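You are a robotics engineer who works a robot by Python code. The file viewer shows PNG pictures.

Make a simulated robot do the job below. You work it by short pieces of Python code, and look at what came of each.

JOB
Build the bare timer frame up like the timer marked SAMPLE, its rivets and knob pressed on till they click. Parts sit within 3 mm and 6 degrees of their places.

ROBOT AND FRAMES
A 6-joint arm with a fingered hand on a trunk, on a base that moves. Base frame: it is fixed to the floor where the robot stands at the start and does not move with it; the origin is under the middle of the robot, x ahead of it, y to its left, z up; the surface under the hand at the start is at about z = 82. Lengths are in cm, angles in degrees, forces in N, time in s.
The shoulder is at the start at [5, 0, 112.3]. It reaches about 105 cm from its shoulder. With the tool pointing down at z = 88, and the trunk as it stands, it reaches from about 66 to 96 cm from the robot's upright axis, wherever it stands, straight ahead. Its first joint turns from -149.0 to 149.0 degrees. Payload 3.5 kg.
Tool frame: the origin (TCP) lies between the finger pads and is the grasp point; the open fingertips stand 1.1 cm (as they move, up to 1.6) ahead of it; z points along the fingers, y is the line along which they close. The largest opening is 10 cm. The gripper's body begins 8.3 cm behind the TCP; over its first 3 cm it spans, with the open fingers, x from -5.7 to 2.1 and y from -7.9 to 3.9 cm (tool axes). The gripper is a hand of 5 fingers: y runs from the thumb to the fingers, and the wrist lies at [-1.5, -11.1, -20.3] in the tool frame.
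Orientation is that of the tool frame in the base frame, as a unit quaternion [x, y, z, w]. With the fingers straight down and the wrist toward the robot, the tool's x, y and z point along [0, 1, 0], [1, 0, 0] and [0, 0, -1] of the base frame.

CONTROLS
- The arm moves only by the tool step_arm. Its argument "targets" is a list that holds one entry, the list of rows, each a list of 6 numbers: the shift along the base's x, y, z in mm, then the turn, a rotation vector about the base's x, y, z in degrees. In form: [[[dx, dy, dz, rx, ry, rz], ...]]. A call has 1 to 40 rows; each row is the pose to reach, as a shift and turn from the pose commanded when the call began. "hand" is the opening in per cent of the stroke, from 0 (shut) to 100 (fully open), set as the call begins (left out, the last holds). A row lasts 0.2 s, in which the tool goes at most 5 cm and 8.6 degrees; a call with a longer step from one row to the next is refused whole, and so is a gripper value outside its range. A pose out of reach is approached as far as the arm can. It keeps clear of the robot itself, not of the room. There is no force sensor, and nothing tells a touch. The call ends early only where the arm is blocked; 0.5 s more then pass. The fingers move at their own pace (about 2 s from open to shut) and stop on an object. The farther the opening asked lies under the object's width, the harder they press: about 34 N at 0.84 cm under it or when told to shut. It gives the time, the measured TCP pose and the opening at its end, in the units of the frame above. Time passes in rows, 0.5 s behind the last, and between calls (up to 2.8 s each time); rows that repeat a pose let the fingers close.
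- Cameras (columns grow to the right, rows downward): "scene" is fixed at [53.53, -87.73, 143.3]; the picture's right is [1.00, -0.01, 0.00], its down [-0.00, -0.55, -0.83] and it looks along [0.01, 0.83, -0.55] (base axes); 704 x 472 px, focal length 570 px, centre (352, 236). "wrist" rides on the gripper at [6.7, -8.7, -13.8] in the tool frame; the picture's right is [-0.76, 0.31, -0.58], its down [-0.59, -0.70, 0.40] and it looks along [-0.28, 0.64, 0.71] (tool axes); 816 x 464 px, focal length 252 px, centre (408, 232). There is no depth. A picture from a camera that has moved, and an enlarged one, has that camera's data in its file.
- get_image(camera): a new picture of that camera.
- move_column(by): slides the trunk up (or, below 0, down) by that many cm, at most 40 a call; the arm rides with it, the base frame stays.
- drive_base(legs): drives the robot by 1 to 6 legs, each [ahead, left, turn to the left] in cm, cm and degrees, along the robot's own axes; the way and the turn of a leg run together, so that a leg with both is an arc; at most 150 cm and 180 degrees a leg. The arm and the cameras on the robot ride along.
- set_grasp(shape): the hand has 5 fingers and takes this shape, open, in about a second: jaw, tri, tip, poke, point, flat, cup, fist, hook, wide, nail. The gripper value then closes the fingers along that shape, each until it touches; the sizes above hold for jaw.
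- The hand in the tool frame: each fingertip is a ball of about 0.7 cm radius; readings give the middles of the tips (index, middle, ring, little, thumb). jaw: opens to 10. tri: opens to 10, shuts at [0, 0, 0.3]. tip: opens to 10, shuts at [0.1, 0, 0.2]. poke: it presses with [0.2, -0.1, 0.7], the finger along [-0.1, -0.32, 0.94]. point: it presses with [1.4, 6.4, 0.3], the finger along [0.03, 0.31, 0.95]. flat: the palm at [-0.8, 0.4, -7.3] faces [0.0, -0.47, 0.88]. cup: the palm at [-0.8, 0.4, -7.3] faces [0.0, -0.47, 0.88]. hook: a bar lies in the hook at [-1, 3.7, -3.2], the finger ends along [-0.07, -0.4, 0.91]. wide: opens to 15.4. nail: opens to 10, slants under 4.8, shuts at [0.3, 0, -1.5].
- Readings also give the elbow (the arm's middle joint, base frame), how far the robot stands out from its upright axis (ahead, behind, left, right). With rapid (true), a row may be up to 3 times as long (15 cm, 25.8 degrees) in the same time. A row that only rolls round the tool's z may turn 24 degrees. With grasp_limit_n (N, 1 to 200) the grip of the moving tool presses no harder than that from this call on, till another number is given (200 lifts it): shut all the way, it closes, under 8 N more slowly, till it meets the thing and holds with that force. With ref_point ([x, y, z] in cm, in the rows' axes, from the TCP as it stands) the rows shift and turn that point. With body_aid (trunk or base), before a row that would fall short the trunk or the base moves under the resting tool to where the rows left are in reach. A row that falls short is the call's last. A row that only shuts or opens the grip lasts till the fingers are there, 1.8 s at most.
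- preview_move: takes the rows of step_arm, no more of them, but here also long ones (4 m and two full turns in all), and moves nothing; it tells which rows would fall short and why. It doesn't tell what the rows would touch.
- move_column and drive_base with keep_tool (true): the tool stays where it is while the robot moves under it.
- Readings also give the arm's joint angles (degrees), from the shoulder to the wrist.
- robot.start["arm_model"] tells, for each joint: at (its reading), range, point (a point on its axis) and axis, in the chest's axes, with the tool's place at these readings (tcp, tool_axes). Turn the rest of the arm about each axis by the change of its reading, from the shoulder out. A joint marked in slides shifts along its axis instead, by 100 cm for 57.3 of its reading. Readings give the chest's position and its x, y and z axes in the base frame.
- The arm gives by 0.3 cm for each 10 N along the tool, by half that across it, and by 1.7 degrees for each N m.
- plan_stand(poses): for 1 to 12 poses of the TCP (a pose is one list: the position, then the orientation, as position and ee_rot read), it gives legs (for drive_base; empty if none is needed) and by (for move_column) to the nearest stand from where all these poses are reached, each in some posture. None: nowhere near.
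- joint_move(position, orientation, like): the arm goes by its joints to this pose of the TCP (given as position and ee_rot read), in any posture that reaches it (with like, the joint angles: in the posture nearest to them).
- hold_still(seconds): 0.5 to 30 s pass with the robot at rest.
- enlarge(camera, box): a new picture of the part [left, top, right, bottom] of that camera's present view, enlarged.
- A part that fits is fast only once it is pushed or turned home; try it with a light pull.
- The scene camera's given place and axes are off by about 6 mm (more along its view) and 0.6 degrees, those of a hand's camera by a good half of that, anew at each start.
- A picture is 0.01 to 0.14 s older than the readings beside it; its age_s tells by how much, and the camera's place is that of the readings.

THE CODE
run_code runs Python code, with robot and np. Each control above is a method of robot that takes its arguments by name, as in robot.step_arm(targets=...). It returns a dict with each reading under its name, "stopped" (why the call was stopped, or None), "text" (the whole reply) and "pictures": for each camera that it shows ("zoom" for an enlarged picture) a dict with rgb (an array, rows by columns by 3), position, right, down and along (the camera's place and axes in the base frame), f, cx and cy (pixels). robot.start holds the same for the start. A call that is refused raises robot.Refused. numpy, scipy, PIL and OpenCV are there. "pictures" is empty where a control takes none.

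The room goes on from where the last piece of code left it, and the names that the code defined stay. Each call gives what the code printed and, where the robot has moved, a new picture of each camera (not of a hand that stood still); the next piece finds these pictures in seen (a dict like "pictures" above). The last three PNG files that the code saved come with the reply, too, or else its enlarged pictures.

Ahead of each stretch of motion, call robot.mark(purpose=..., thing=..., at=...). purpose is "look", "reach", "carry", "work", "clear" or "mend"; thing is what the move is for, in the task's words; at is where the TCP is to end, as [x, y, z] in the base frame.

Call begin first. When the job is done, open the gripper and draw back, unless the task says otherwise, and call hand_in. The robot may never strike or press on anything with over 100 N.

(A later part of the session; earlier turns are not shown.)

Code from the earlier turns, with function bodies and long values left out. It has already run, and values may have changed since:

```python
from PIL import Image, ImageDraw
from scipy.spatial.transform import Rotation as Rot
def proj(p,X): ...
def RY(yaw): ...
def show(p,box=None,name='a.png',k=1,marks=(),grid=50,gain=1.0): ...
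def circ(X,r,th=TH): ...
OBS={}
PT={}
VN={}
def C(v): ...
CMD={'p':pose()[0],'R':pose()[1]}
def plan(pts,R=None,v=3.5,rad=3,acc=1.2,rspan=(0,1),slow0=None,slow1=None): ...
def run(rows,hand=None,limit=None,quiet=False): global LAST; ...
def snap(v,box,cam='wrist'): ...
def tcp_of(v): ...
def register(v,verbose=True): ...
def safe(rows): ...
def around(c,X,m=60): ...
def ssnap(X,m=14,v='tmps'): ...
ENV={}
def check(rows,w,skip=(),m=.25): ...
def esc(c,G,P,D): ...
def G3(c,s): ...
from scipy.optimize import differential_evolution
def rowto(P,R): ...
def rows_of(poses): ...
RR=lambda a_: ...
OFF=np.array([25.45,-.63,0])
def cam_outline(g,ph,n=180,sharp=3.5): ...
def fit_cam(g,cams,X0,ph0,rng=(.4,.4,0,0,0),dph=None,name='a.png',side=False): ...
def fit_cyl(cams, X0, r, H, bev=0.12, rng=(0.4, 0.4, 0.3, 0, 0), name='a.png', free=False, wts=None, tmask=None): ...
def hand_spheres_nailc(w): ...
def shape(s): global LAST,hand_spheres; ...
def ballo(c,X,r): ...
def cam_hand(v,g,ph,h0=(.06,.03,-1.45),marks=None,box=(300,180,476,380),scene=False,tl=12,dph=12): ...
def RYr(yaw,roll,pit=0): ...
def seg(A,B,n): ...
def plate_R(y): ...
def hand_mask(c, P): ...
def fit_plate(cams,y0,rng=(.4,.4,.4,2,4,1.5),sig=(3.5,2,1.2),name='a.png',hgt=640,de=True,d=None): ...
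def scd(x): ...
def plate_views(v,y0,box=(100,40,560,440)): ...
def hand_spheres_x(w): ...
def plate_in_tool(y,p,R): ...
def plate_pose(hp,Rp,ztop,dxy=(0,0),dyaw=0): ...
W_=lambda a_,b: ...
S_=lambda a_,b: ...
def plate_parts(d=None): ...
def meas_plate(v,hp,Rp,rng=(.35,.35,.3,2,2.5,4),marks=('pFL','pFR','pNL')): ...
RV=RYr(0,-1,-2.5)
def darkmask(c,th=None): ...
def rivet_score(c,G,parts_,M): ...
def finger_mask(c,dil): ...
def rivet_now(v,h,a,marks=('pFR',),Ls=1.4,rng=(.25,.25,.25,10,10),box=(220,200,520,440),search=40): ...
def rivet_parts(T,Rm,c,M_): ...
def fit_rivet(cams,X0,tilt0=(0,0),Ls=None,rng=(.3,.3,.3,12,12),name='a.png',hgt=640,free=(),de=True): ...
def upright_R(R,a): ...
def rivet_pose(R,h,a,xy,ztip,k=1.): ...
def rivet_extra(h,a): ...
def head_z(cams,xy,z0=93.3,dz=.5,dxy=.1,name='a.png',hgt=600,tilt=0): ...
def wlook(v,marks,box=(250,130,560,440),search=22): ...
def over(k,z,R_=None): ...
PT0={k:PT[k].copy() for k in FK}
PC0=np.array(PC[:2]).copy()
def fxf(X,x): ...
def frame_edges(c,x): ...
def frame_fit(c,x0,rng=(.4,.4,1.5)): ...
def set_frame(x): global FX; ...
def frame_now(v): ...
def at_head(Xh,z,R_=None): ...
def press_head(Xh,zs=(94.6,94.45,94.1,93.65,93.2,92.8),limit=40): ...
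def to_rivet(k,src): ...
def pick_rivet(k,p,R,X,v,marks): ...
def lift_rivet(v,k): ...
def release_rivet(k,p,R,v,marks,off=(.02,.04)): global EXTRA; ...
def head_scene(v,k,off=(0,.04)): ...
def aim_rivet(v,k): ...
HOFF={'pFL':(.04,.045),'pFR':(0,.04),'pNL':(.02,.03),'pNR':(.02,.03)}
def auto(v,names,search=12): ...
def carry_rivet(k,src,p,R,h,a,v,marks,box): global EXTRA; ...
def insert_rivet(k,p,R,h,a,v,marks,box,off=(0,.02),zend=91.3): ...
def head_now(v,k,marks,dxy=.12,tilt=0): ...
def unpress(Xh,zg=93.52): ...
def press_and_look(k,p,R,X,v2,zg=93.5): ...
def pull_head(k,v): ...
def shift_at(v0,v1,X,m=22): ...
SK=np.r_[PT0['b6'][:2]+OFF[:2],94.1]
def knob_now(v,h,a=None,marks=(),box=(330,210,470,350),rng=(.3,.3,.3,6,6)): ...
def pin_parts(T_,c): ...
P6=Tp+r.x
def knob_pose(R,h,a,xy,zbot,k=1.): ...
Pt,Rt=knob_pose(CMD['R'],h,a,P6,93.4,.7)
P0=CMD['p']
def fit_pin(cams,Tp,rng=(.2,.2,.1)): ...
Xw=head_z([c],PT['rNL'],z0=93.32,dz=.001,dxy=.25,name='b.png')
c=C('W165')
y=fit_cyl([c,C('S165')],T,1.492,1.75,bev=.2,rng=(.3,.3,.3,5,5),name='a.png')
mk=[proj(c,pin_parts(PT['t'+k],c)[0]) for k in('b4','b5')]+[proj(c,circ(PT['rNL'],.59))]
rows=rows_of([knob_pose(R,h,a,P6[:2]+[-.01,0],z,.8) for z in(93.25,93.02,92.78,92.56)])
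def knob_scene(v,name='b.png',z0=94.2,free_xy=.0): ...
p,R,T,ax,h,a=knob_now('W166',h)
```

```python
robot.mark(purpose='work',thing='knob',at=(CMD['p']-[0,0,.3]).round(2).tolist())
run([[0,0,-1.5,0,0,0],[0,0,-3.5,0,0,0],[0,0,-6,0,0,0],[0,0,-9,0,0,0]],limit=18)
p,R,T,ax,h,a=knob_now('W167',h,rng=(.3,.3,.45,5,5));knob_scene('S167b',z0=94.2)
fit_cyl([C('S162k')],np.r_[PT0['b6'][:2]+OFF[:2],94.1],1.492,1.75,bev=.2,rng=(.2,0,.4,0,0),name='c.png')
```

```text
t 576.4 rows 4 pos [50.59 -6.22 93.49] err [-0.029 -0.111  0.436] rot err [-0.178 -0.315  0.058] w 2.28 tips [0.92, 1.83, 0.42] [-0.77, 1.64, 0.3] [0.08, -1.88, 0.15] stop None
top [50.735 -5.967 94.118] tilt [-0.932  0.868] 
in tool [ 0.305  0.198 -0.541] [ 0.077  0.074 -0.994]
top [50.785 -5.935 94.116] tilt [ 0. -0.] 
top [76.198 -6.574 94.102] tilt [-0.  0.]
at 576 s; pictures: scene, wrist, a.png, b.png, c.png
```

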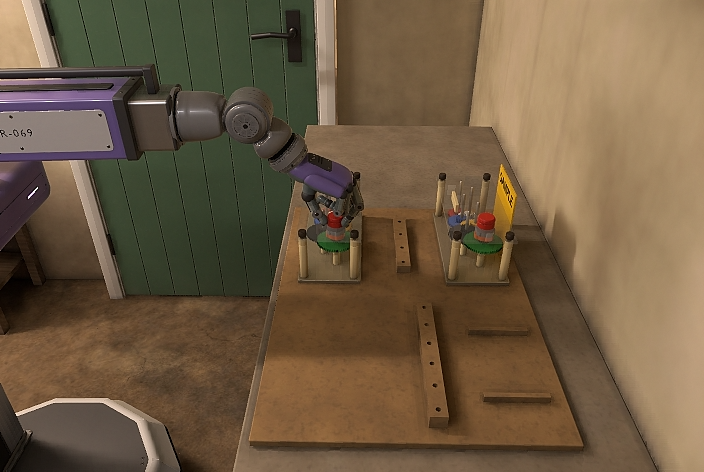

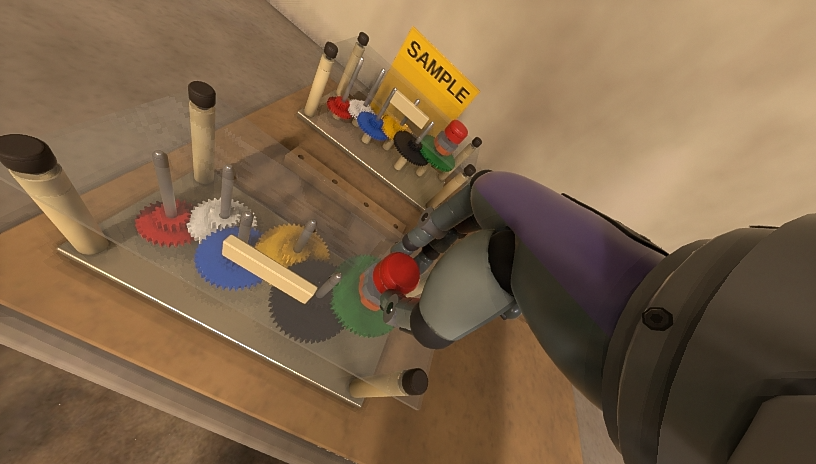

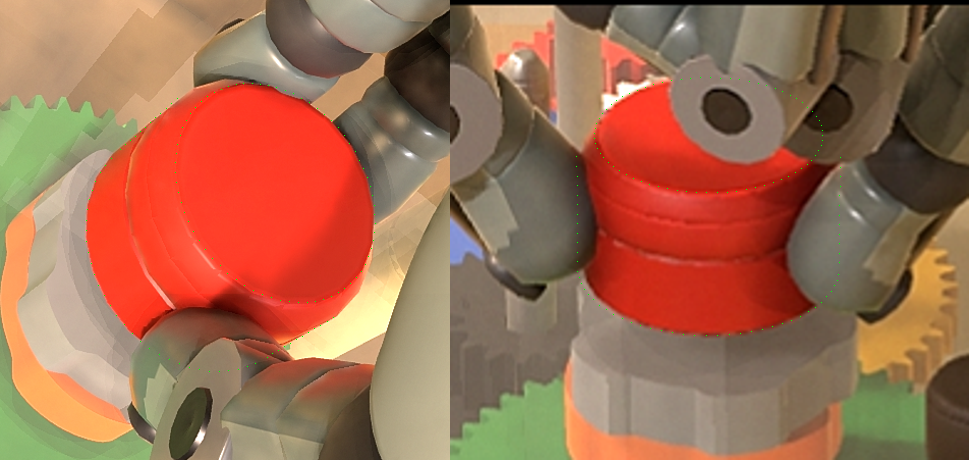

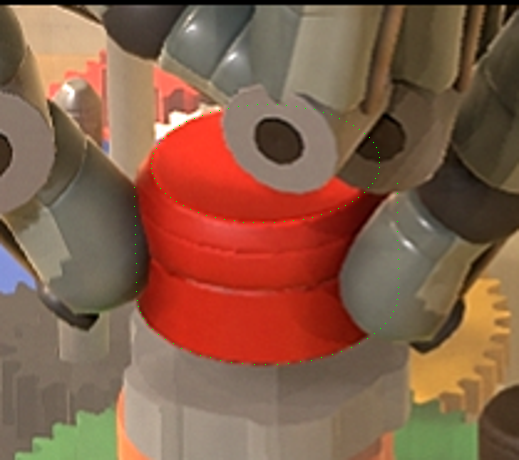

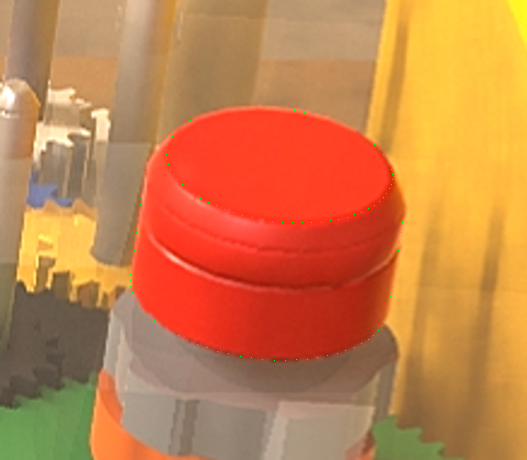

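```python
run([[0,0,2.5,0,0,0],[0,0,4.6,0,0,0]],limit=2.7)
knob_scene('S168',name='a.png',z0=94.15)
robot.mark(purpose='work',thing='knob',at=(CMD['p']+[0,0,.2]).round(2).tolist())
run([[0,0,1.2,0,0,0],[0,0,2.4,0,0,0]])
knob_scene('S169',name='b.png',z0=94.2)
cs=ssnap(np.array([np.r_[P6[:2],84],np.r_[P6[:2],95]]),m=24,v='S169c');show(cs,None,'c.png',k=1.8,gain=1.3,grid=0)
```

```text
t 577.4 rows 2 pos [50.72 -6.18 93.61] err [ 0.101 -0.071  0.096] rot err [-0.339  0.009  0.064] w 2.07 tips [0.92, 1.83, 0.42] [-0.87, 1.66, 0.38] [0.01, -1.99, 0.26] stop None
top [50.795 -5.935 94.142] tilt [ 0. -0.] 
t 578.1 rows 2 pos [50.66 -6.23 93.78] err [ 0.041 -0.121  0.026] rot err [-0.344  0.004  0.226] w 2.25 tips [0.92, 1.83, 0.42] [-0.87, 1.84, 0.35] [0.01, -1.99, 0.26] stop None
top [50.758 -5.935 94.129] tilt [-0.  0.]
at 578 s; pictures: scene, wrist, a.png, b.png, c.png
```

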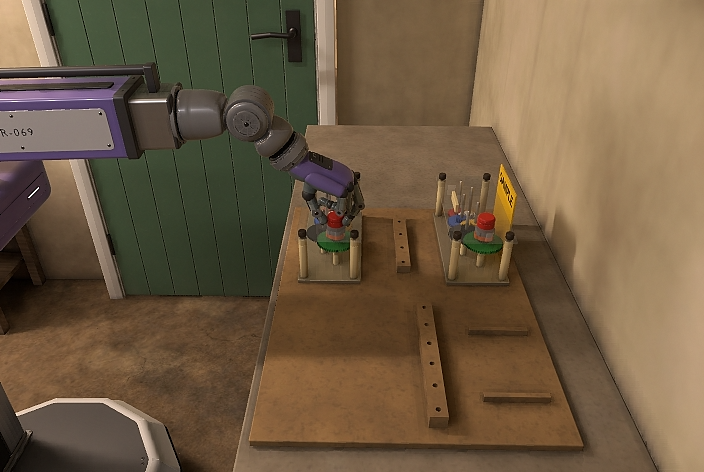

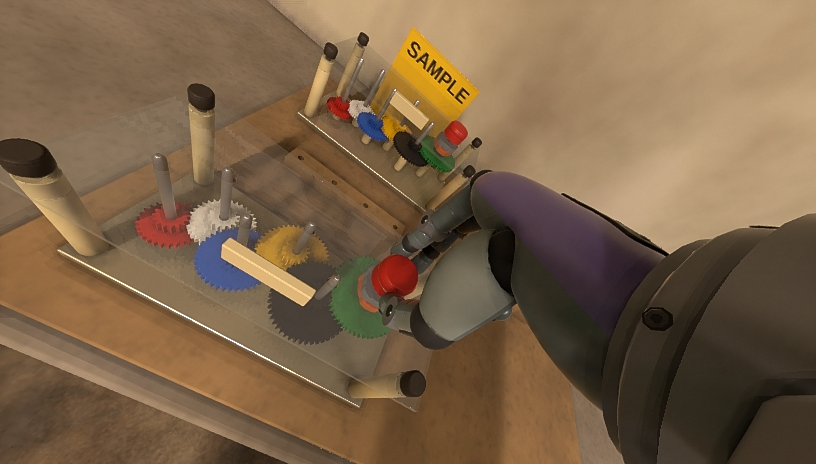

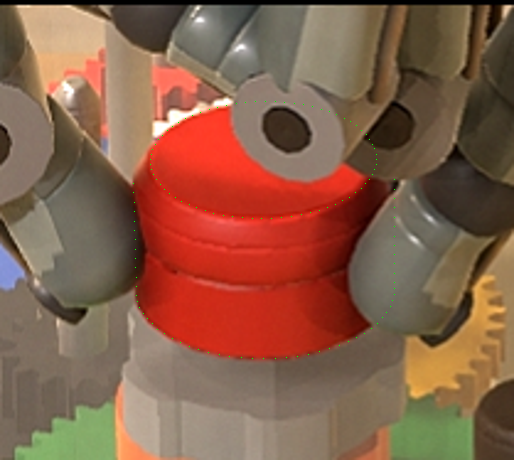

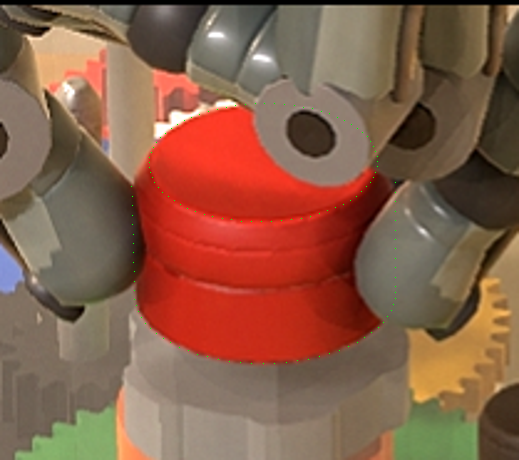

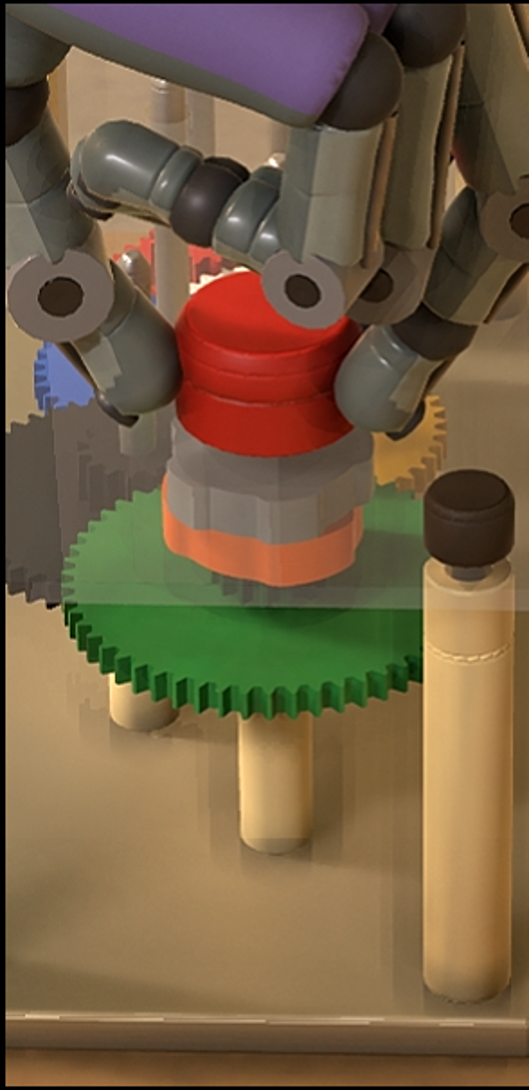

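```python
run([[0,0,1.1,0,0,0],[0,0,2.2,0,0,0]])
knob_scene('S170',name='a.png',z0=94.2)
```

```text
t 578.7 rows 2 pos [50.66 -6.19 93.75] err [ 0.041 -0.081 -0.224] rot err [-0.339  0.171  0.069] w 2.24 tips [0.92, 1.83, 0.42] [-0.82, 1.81, 0.21] [0.08, -2.08, 0.29] stop None
top [50.768 -5.935 94.133] tilt [-0.  0.]
at 579 s; pictures: scene, wrist, a.png
```

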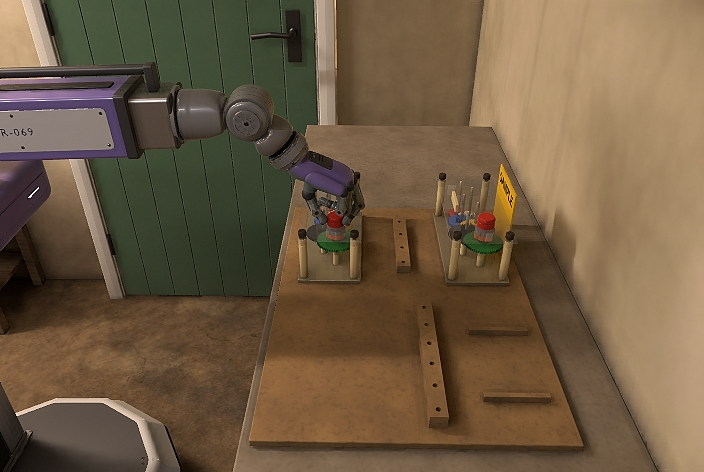

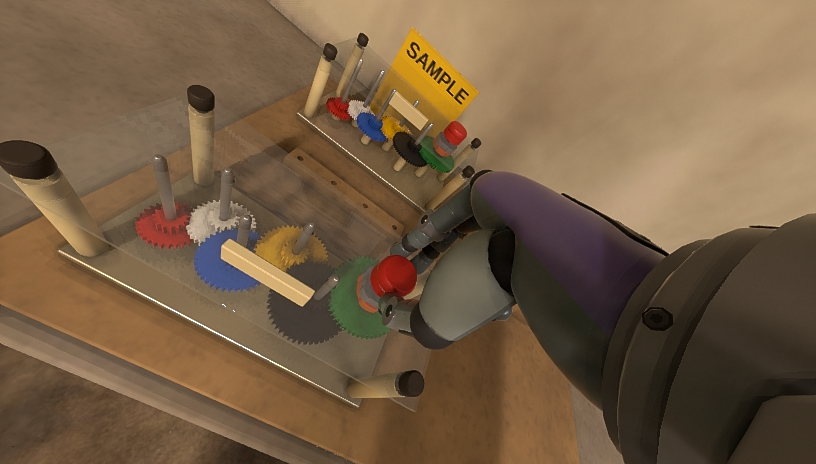

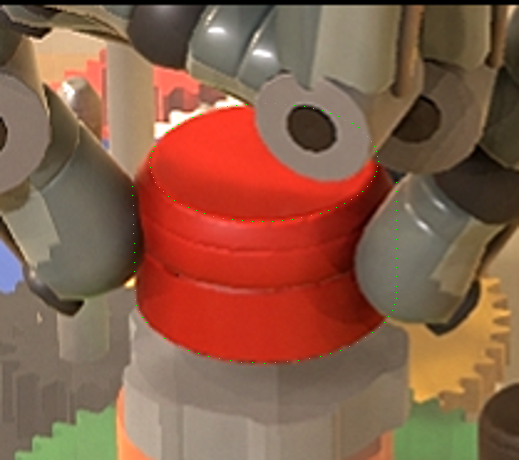

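```python
DISC=None;ENV['knob2']=('c',np.r_[P6[:2],94.15],1.5,92.3)
Pu=at_head(P6,95.9);robot.mark(purpose='clear',thing='knob',at=Pu.round(1).tolist())
rv=rowto(Pu,RV);rows=np.array([[0,0,-1.5,0,0,0],[0,0,-1.5,0,0,0]]+[rv*f_ for f_ in(.2,.65,1.)]);safe(rows);run(rows,hand=38,limit=12)
snap('W171',[250,100,500,440]);VN.pop('W171',None);c=C('W171')
for k in('b4','b5'):
    Xw=fit_pin([c],PT['t'+k],(.3,.3,0));OBS['W171','t'+k]=proj(c,Xw)
Xw=head_z([c],PT['rNL'],z0=93.32,dz=.001,dxy=.25,name='tmp.bmp');OBS['W171','rNL']=proj(c,Xw)
register('W171');p,R=tcp_of('W171');c=C('W171')
cs=ssnap(np.array([[44,-11,91],[81,-11,91],[44,-6,95],[81,-6,95]]),m=12,v='S171')
y=fit_cyl([c,cs],np.r_[P6[:2],94.12],1.492,1.75,bev=.2,rng=(.2,.2,.25,3,3),name='a.png')
ys=fit_cyl([C('W163'),cs],SK,1.492,1.75,bev=.2,rng=(.2,.2,.25,0,0),name='b.png')
for k in('spNL','spNR'): head_z([C('W163'),cs],ENV[k][1],dxy=.25,name='tmp.bmp')
head_z([c,cs],PT['pNL'],dxy=.2,name='tmp.bmp')
ims=[]
for X_ in(np.r_[P6[:2],92.3],SK-[0,0,1.8]):
    u=proj(cs,X_);ims.append(show(cs,np.r_[u-95,u+95],None,k=4,gain=1.3,grid=10))
I=Image.new('RGB',(1520,760));I.paste(ims[0],(0,0));I.paste(ims[1],(760,0));I.save('c.png')
```

```text
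t 580.1 rows 5 pos [50.51 -6.04 95.93] err [-0.092 -0.14   0.03 ] rot err [-0.052 -0.339 -0.101] w 3.96 tips [0.95, 2.61, 0.41] [-0.8, 2.62, 0.32] [-0.03, -2.76, 0.3] stop None
head top [45.177 -9.578 93.321] off [-0.083 -0.014] tilt [0. 0.] score 11.5
W171 VN [ 0.026 -0.029 -0.018  0.068  0.037  0.064] res {'tb4': 1.4, 'tb5': 1.6, 'rNL': 0.9} tcp [50.582 -5.958 96.016] tcp-cmd [-0.02  -0.058  0.116] rot [-0.07  -0.182 -0.346]
top [50.757 -5.919 94.13 ] tilt [-0.074 -0.497] 
top [76.2   -6.585 94.141] tilt [-0.  0.] 
head top [ 70.73  -10.287  93.34 ] off [0.068 0.014] tilt [0. 0.] score 21.8
head top [ 79.33  -10.517  93.343] off [ 0.072 -0.006] tilt [-0. -0.] score 29.7
head top [45.261 -9.566 93.334] off [0.022 0.028] tilt [-0. -0.] score 28.4
at 580 s; pictures: scene, wrist, a.png, b.png, c.png
```

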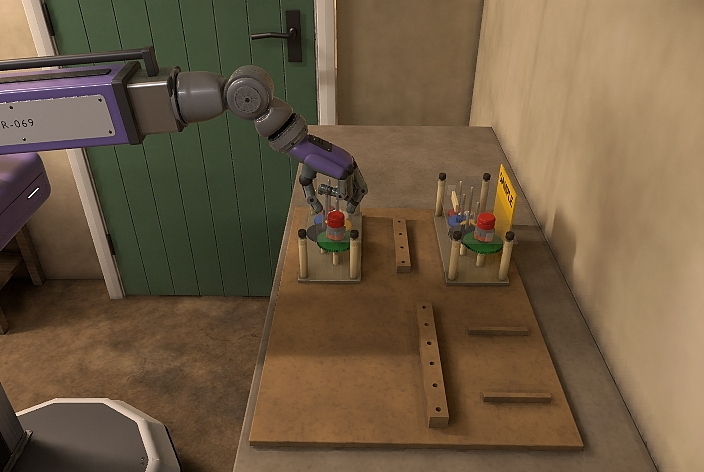

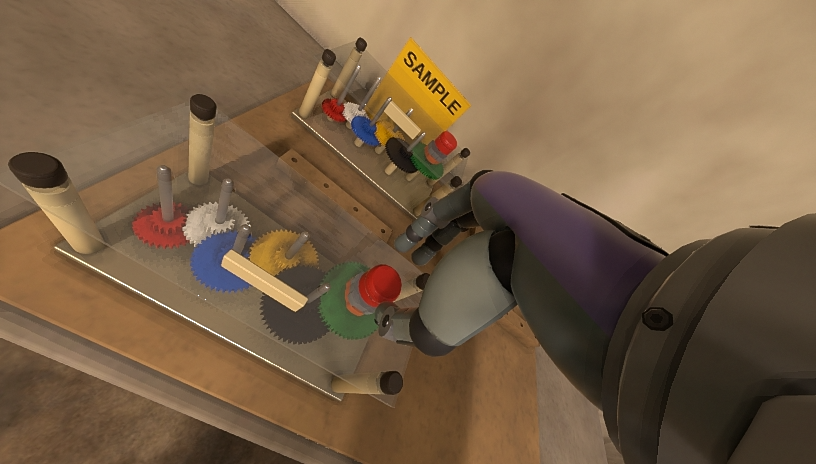

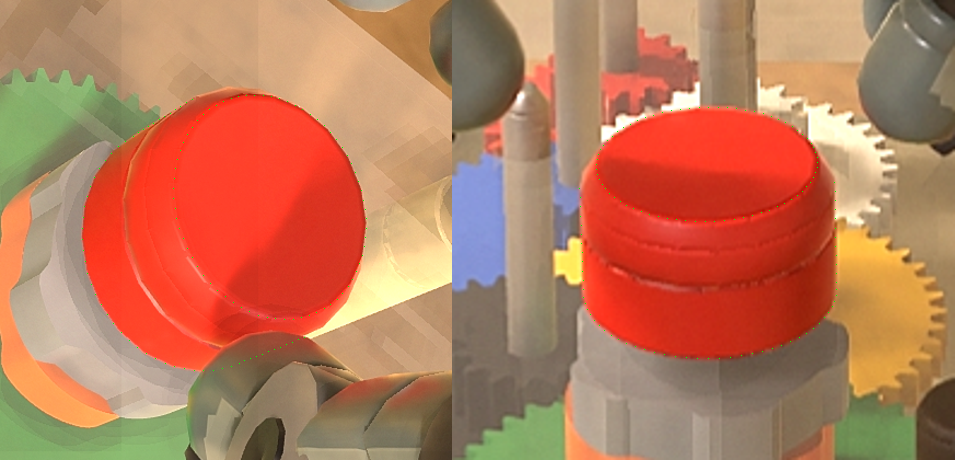

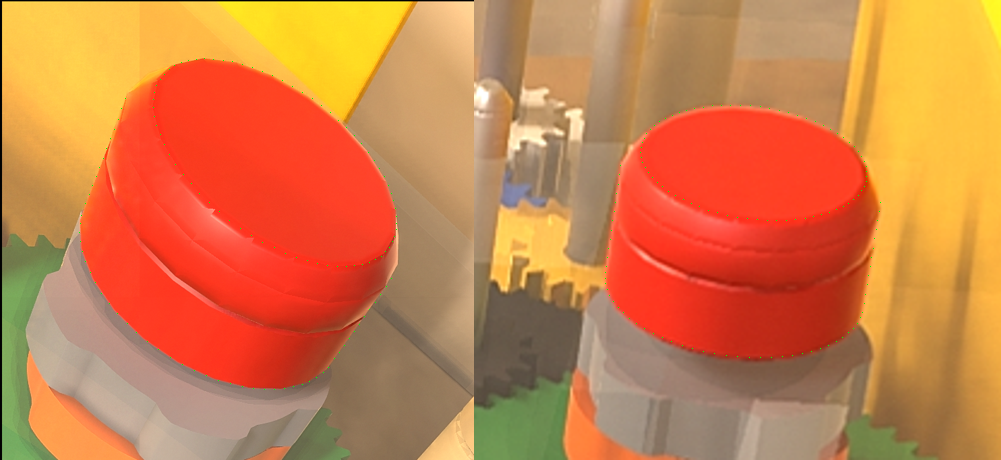

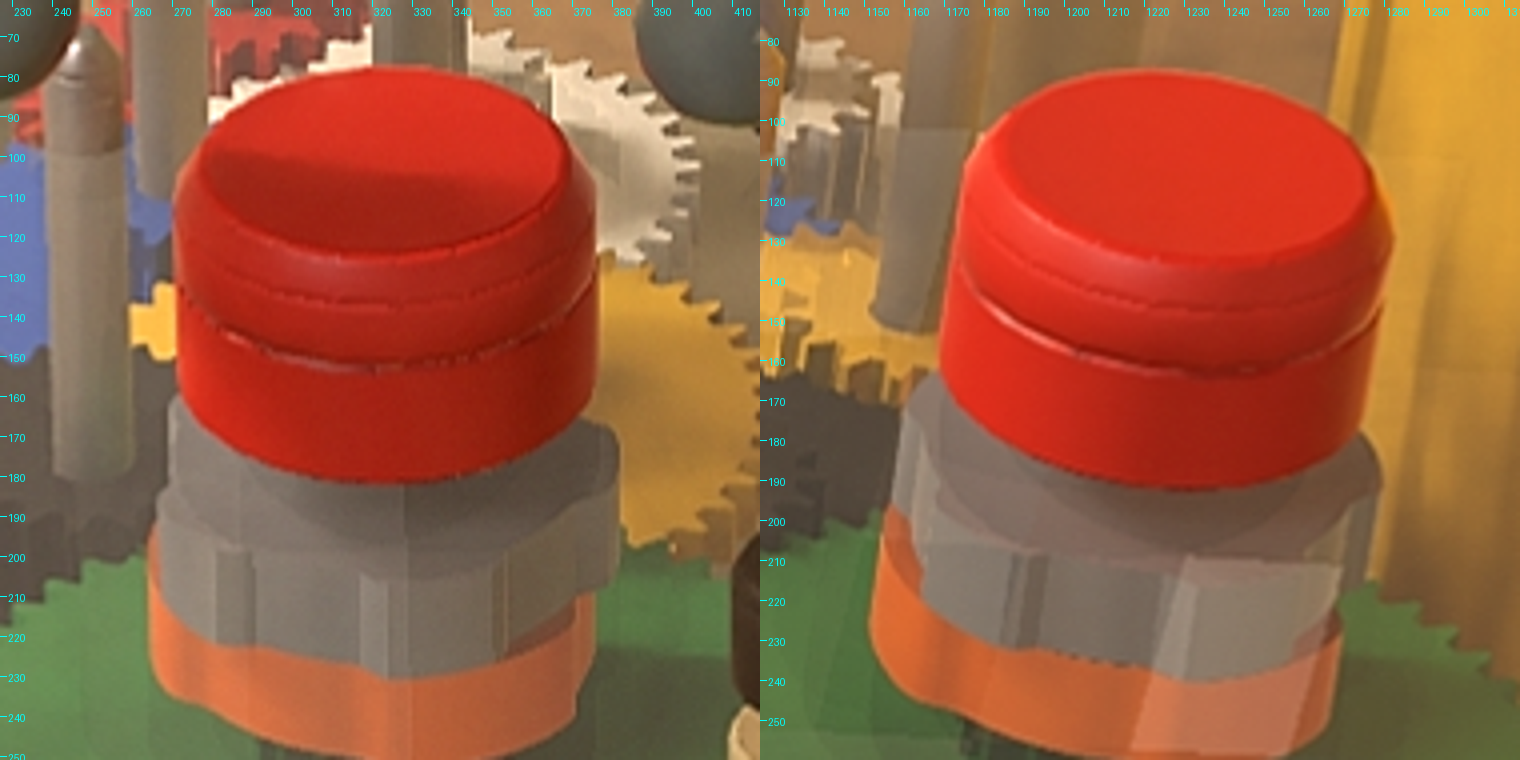

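```python
Pe=np.array([47.5,-7.0,106.0]);robot.mark(purpose='clear',thing='timer',at=Pe.tolist())
rows=plan([[CMD['p'][0],CMD['p'][1],100],Pe],RY(0),v=3,rad=3);check(rows[1:],8,m=.8);safe(rows);run(rows,hand=100,limit=200)
box=np.array([[a_,b,z] for a_ in(-7,7) for b in(-13,12.5) for z in(-9,2)])+np.r_[PC0,92.26]
c1=ssnap(box,m=4,v='S172');c2=ssnap(box+np.r_[OFF[:2],0],m=4,v='S172s')
I1=show(c1,None,None,k=1.35,gain=1.3,grid=0);I2=show(c2,None,None,k=1.35,gain=1.3,grid=0)
I=Image.new('RGB',(I1.width+I2.width,max(I1.height,I2.height)));I.paste(I1,(0,0));I.paste(I2,(I1.width,0));I.save('a.png')
for k in('pFL','pFR','pNL','pNR'): print(k,end=' ');head_z([c1],PT[k][:2]+HOFF[k],dxy=0,name='tmp.bmp')
for nm,X_ in(('NR base',np.r_[PT0['pNR'][:2]+[.8,-1],84.1]),('NL base',np.r_[PT0['pNL'][:2]+[-.8,-1],84.1])): print(nm,shift_at('S151f','S172',X_))
```

```text
clearance (2.36, 'plate', 'thumb', [50.6, -5.9, 95.9])
t 582.0 rows 6 pos [ 47.54  -6.95 106.11] err [0.04 0.05 0.11] rot err [-0.324 -0.162  0.324] w 9.96 tips [0.93, 5.68, -0.01] [-0.77, 5.75, 0.39] [0.04, -5.85, 0.26] stop None
pFL head top [46.011 11.404 93.314] off [-0. -0.] tilt [0. 0.] score 19.1
pFR head top [54.596 11.123 93.309] off [-0. -0.] tilt [-0.  0.] score 18.1
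pNL head top [45.26  -9.564 93.331] off [-0.  0.] tilt [-0.  0.] score 17.0
pNR head top [53.852 -9.856 93.328] off [ 0. -0.] tilt [-0. -0.] score 11.4
NR base (array([0.009, 0.014, 0.   ]), 0.97)
NL base (array([0.008, 0.009, 0.   ]), 0.99)
at 582 s; pictures: scene, wrist, a.png
```

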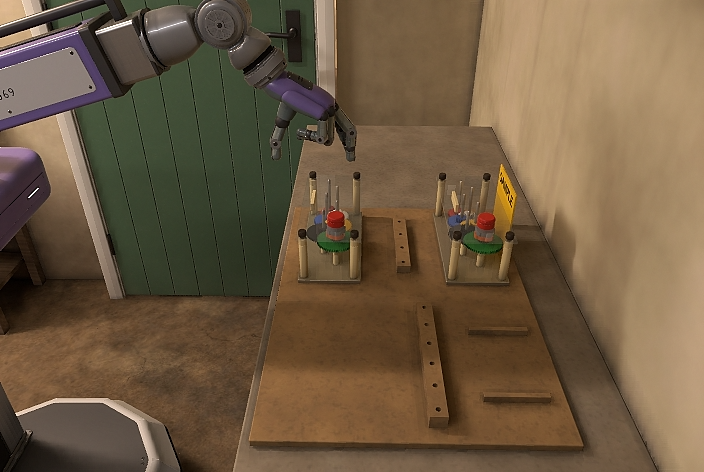

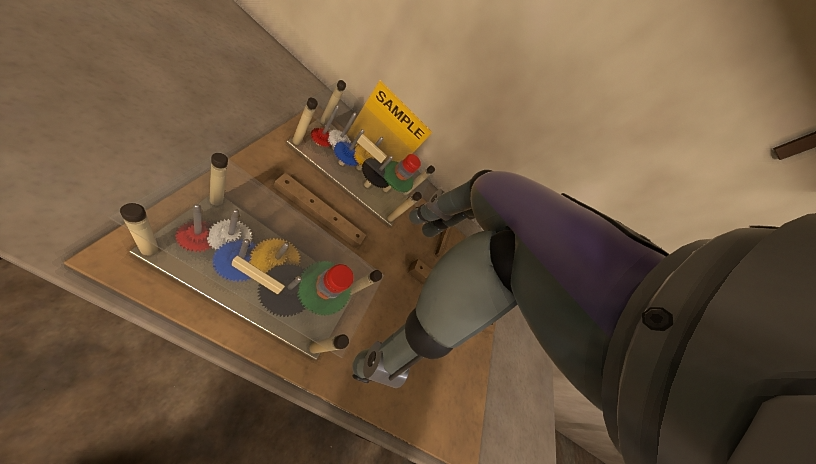

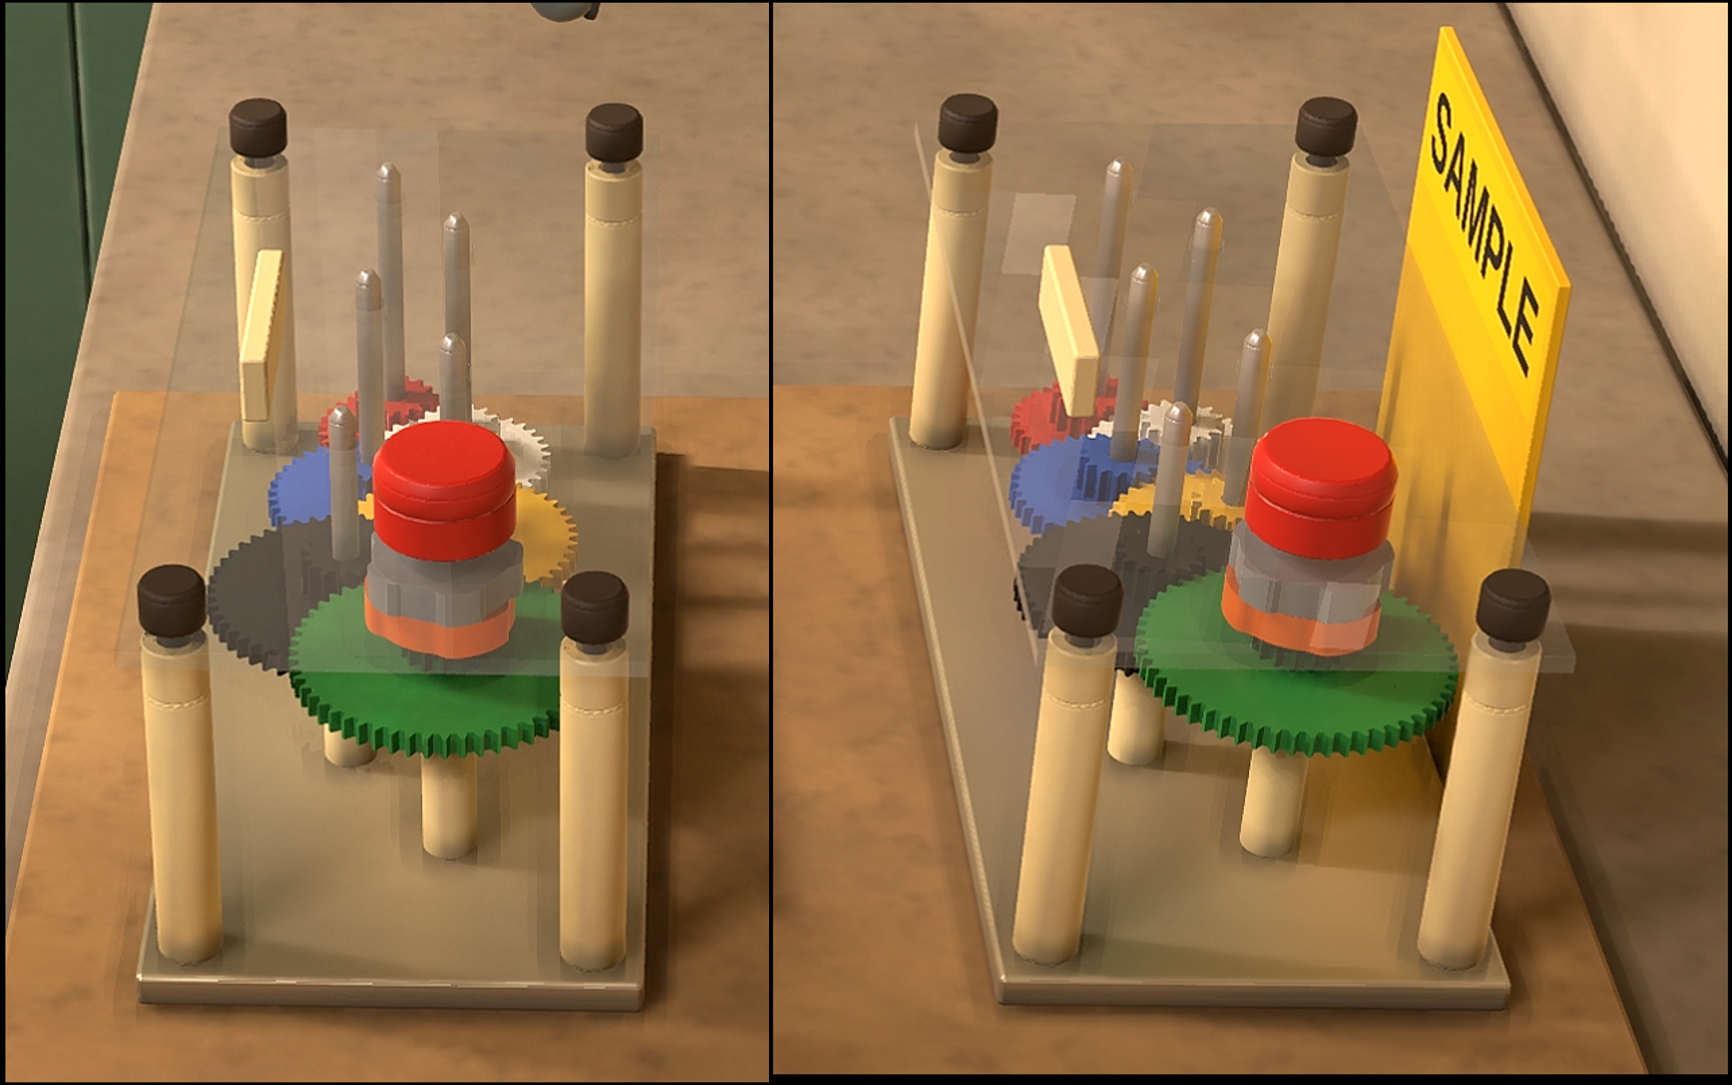

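```python
cw=C('W171');cs=C('S172');ws=C('W163');ss=C('S172s')
xs=np.array([76.2,-6.585])
for g,z,ph,n1,n2 in(('grey',91.62,70.4,'a.png','b.png'),('orange',90.82,59.8,'tmp.bmp','tmp.bmp')):
    print('built ',end='');fit_cam(g,[cw,cs],np.r_[P6[:2],z],ph,rng=(.15,.15,.1,0,0),dph=20,name=n1)
    print('sample ',end='');fit_cam(g,[ws,ss],np.r_[xs,z],ph,rng=(.15,.15,.1,0,0),dph=20,name=n2)
for k in('b1','b2','b3','b4','b5'):
    a_=fit_pin([cs],np.r_[PT[k][:2],93.08],(.15,0,.4));b_=fit_pin([ss],np.r_[PT0[k][:2]+OFF[:2]+[.06,0],93.08],(.15,0,.4));print(k,a_[2].round(2),b_[2].round(2))
snap('W172',[90,70,450,380]);show(C('W172'),None,'c.png',k=.68,gain=1.35,grid=0)
```

```text
built grey top [50.711 -5.929 91.668] tilt [-0.  0.] phase 69.8
sample grey top [76.212 -6.582 91.692] tilt [-0.  0.] phase 70.3
built orange top [50.725 -5.926 90.863] tilt [-0.  0.] phase 58.5
sample orange top [76.218 -6.58  90.874] tilt [-0. -0.] phase 58.6
b1 93.03 92.99
b2 93.05 93.12
b3 93.03 93.14
b4 92.96 93.11
b5 93.12 93.11
at 582 s; pictures: a.png, b.png, c.png
```

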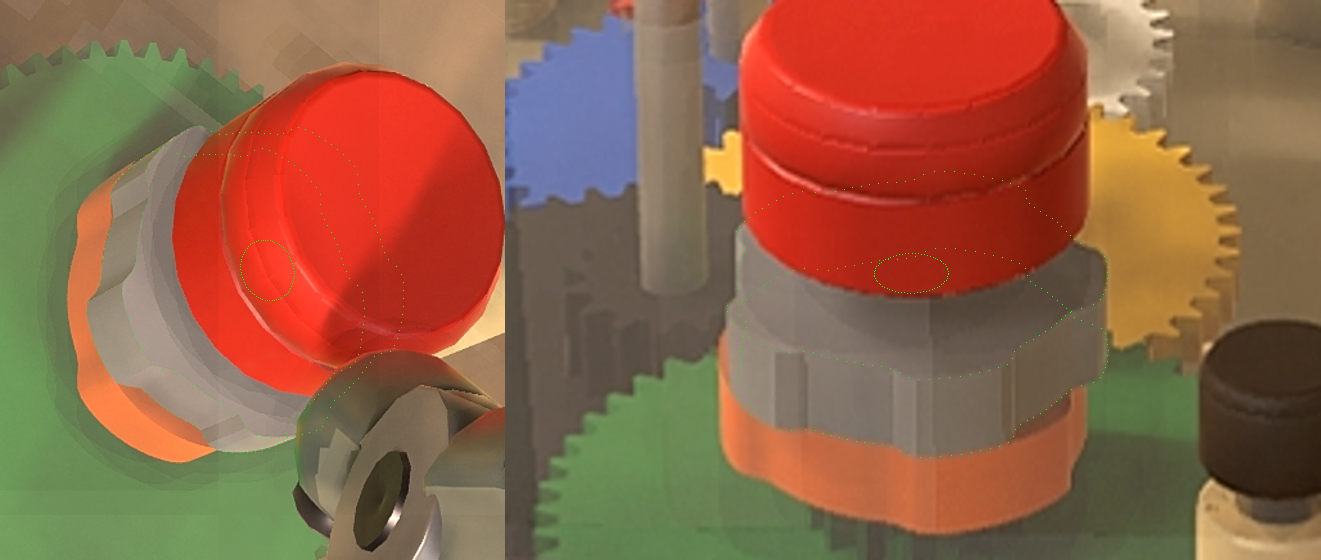

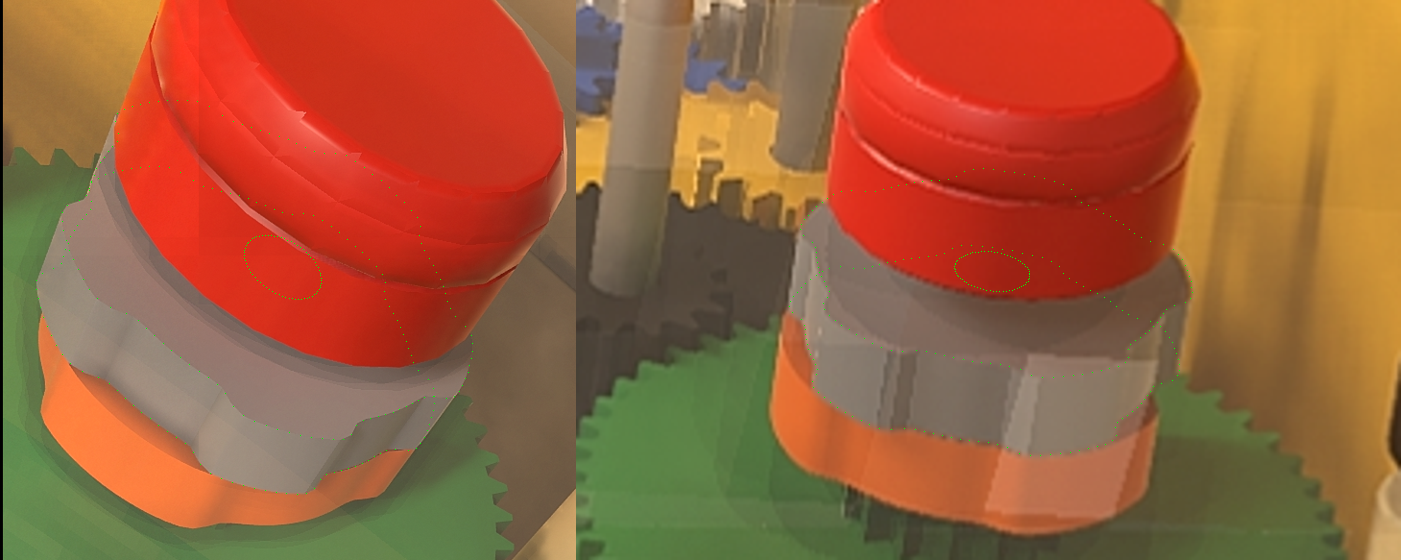

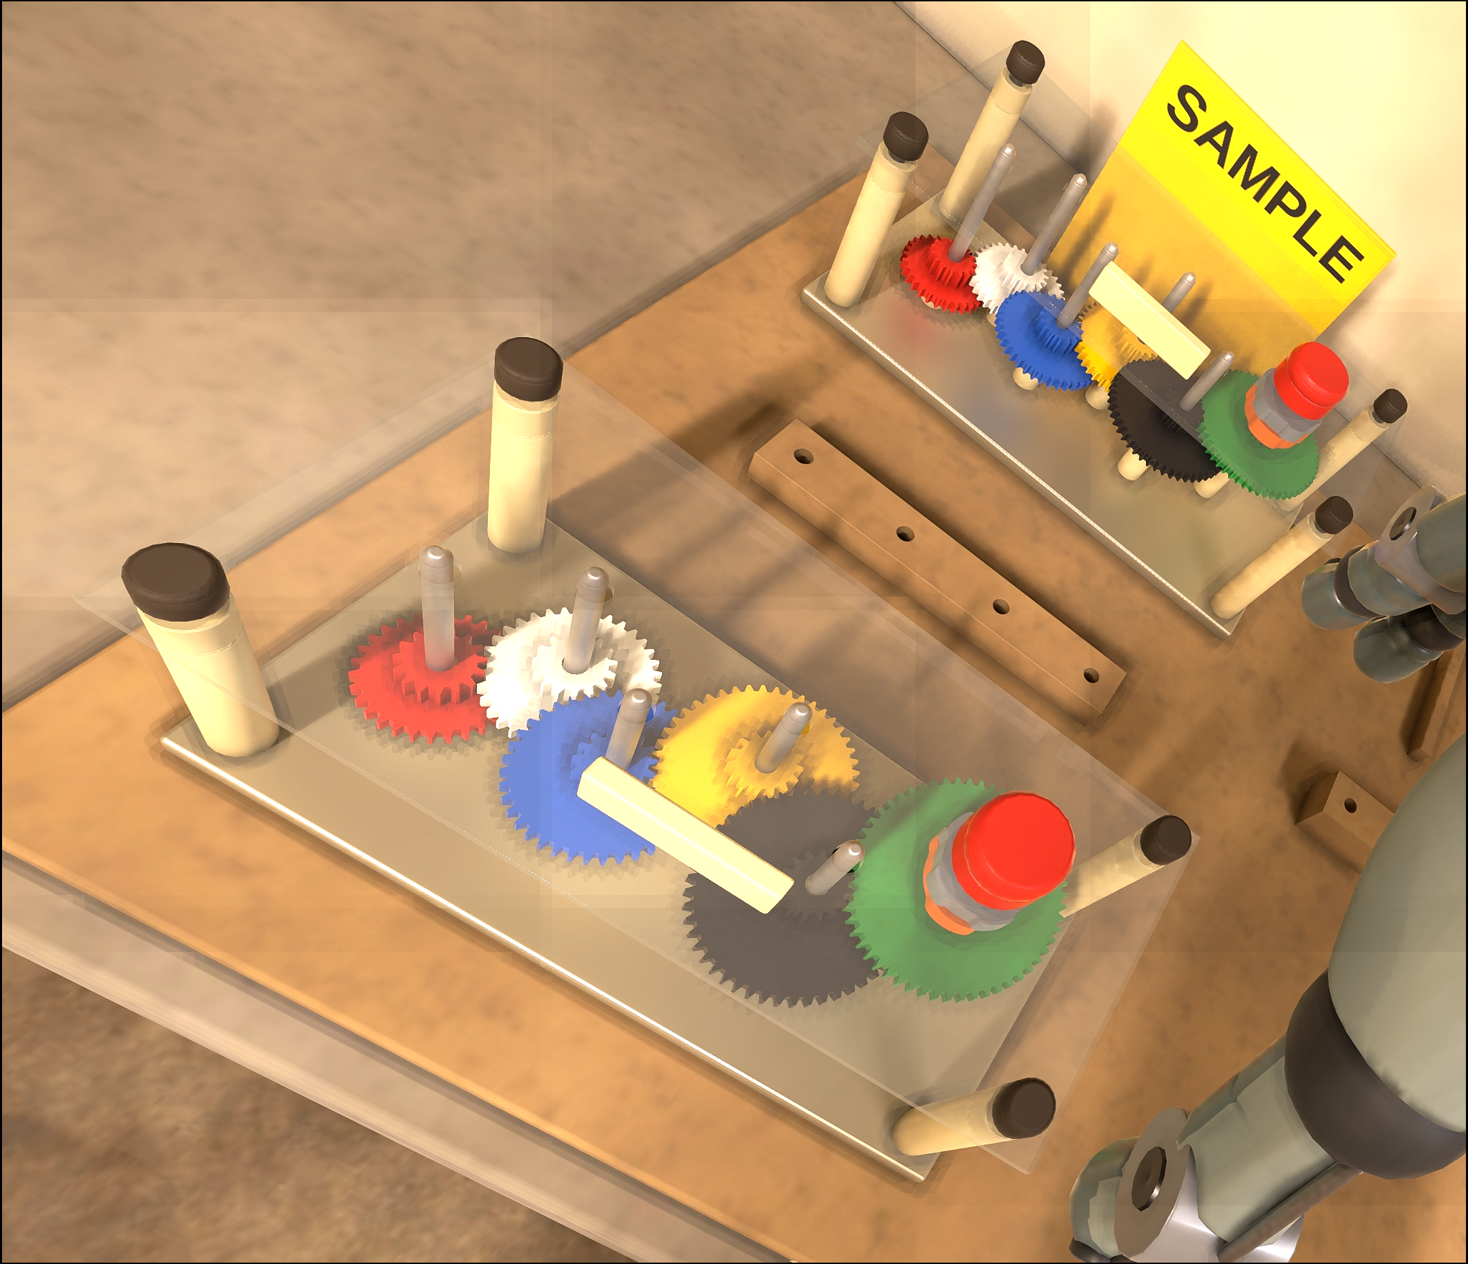

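Request:
hand_in()

```text
Handed in.
```

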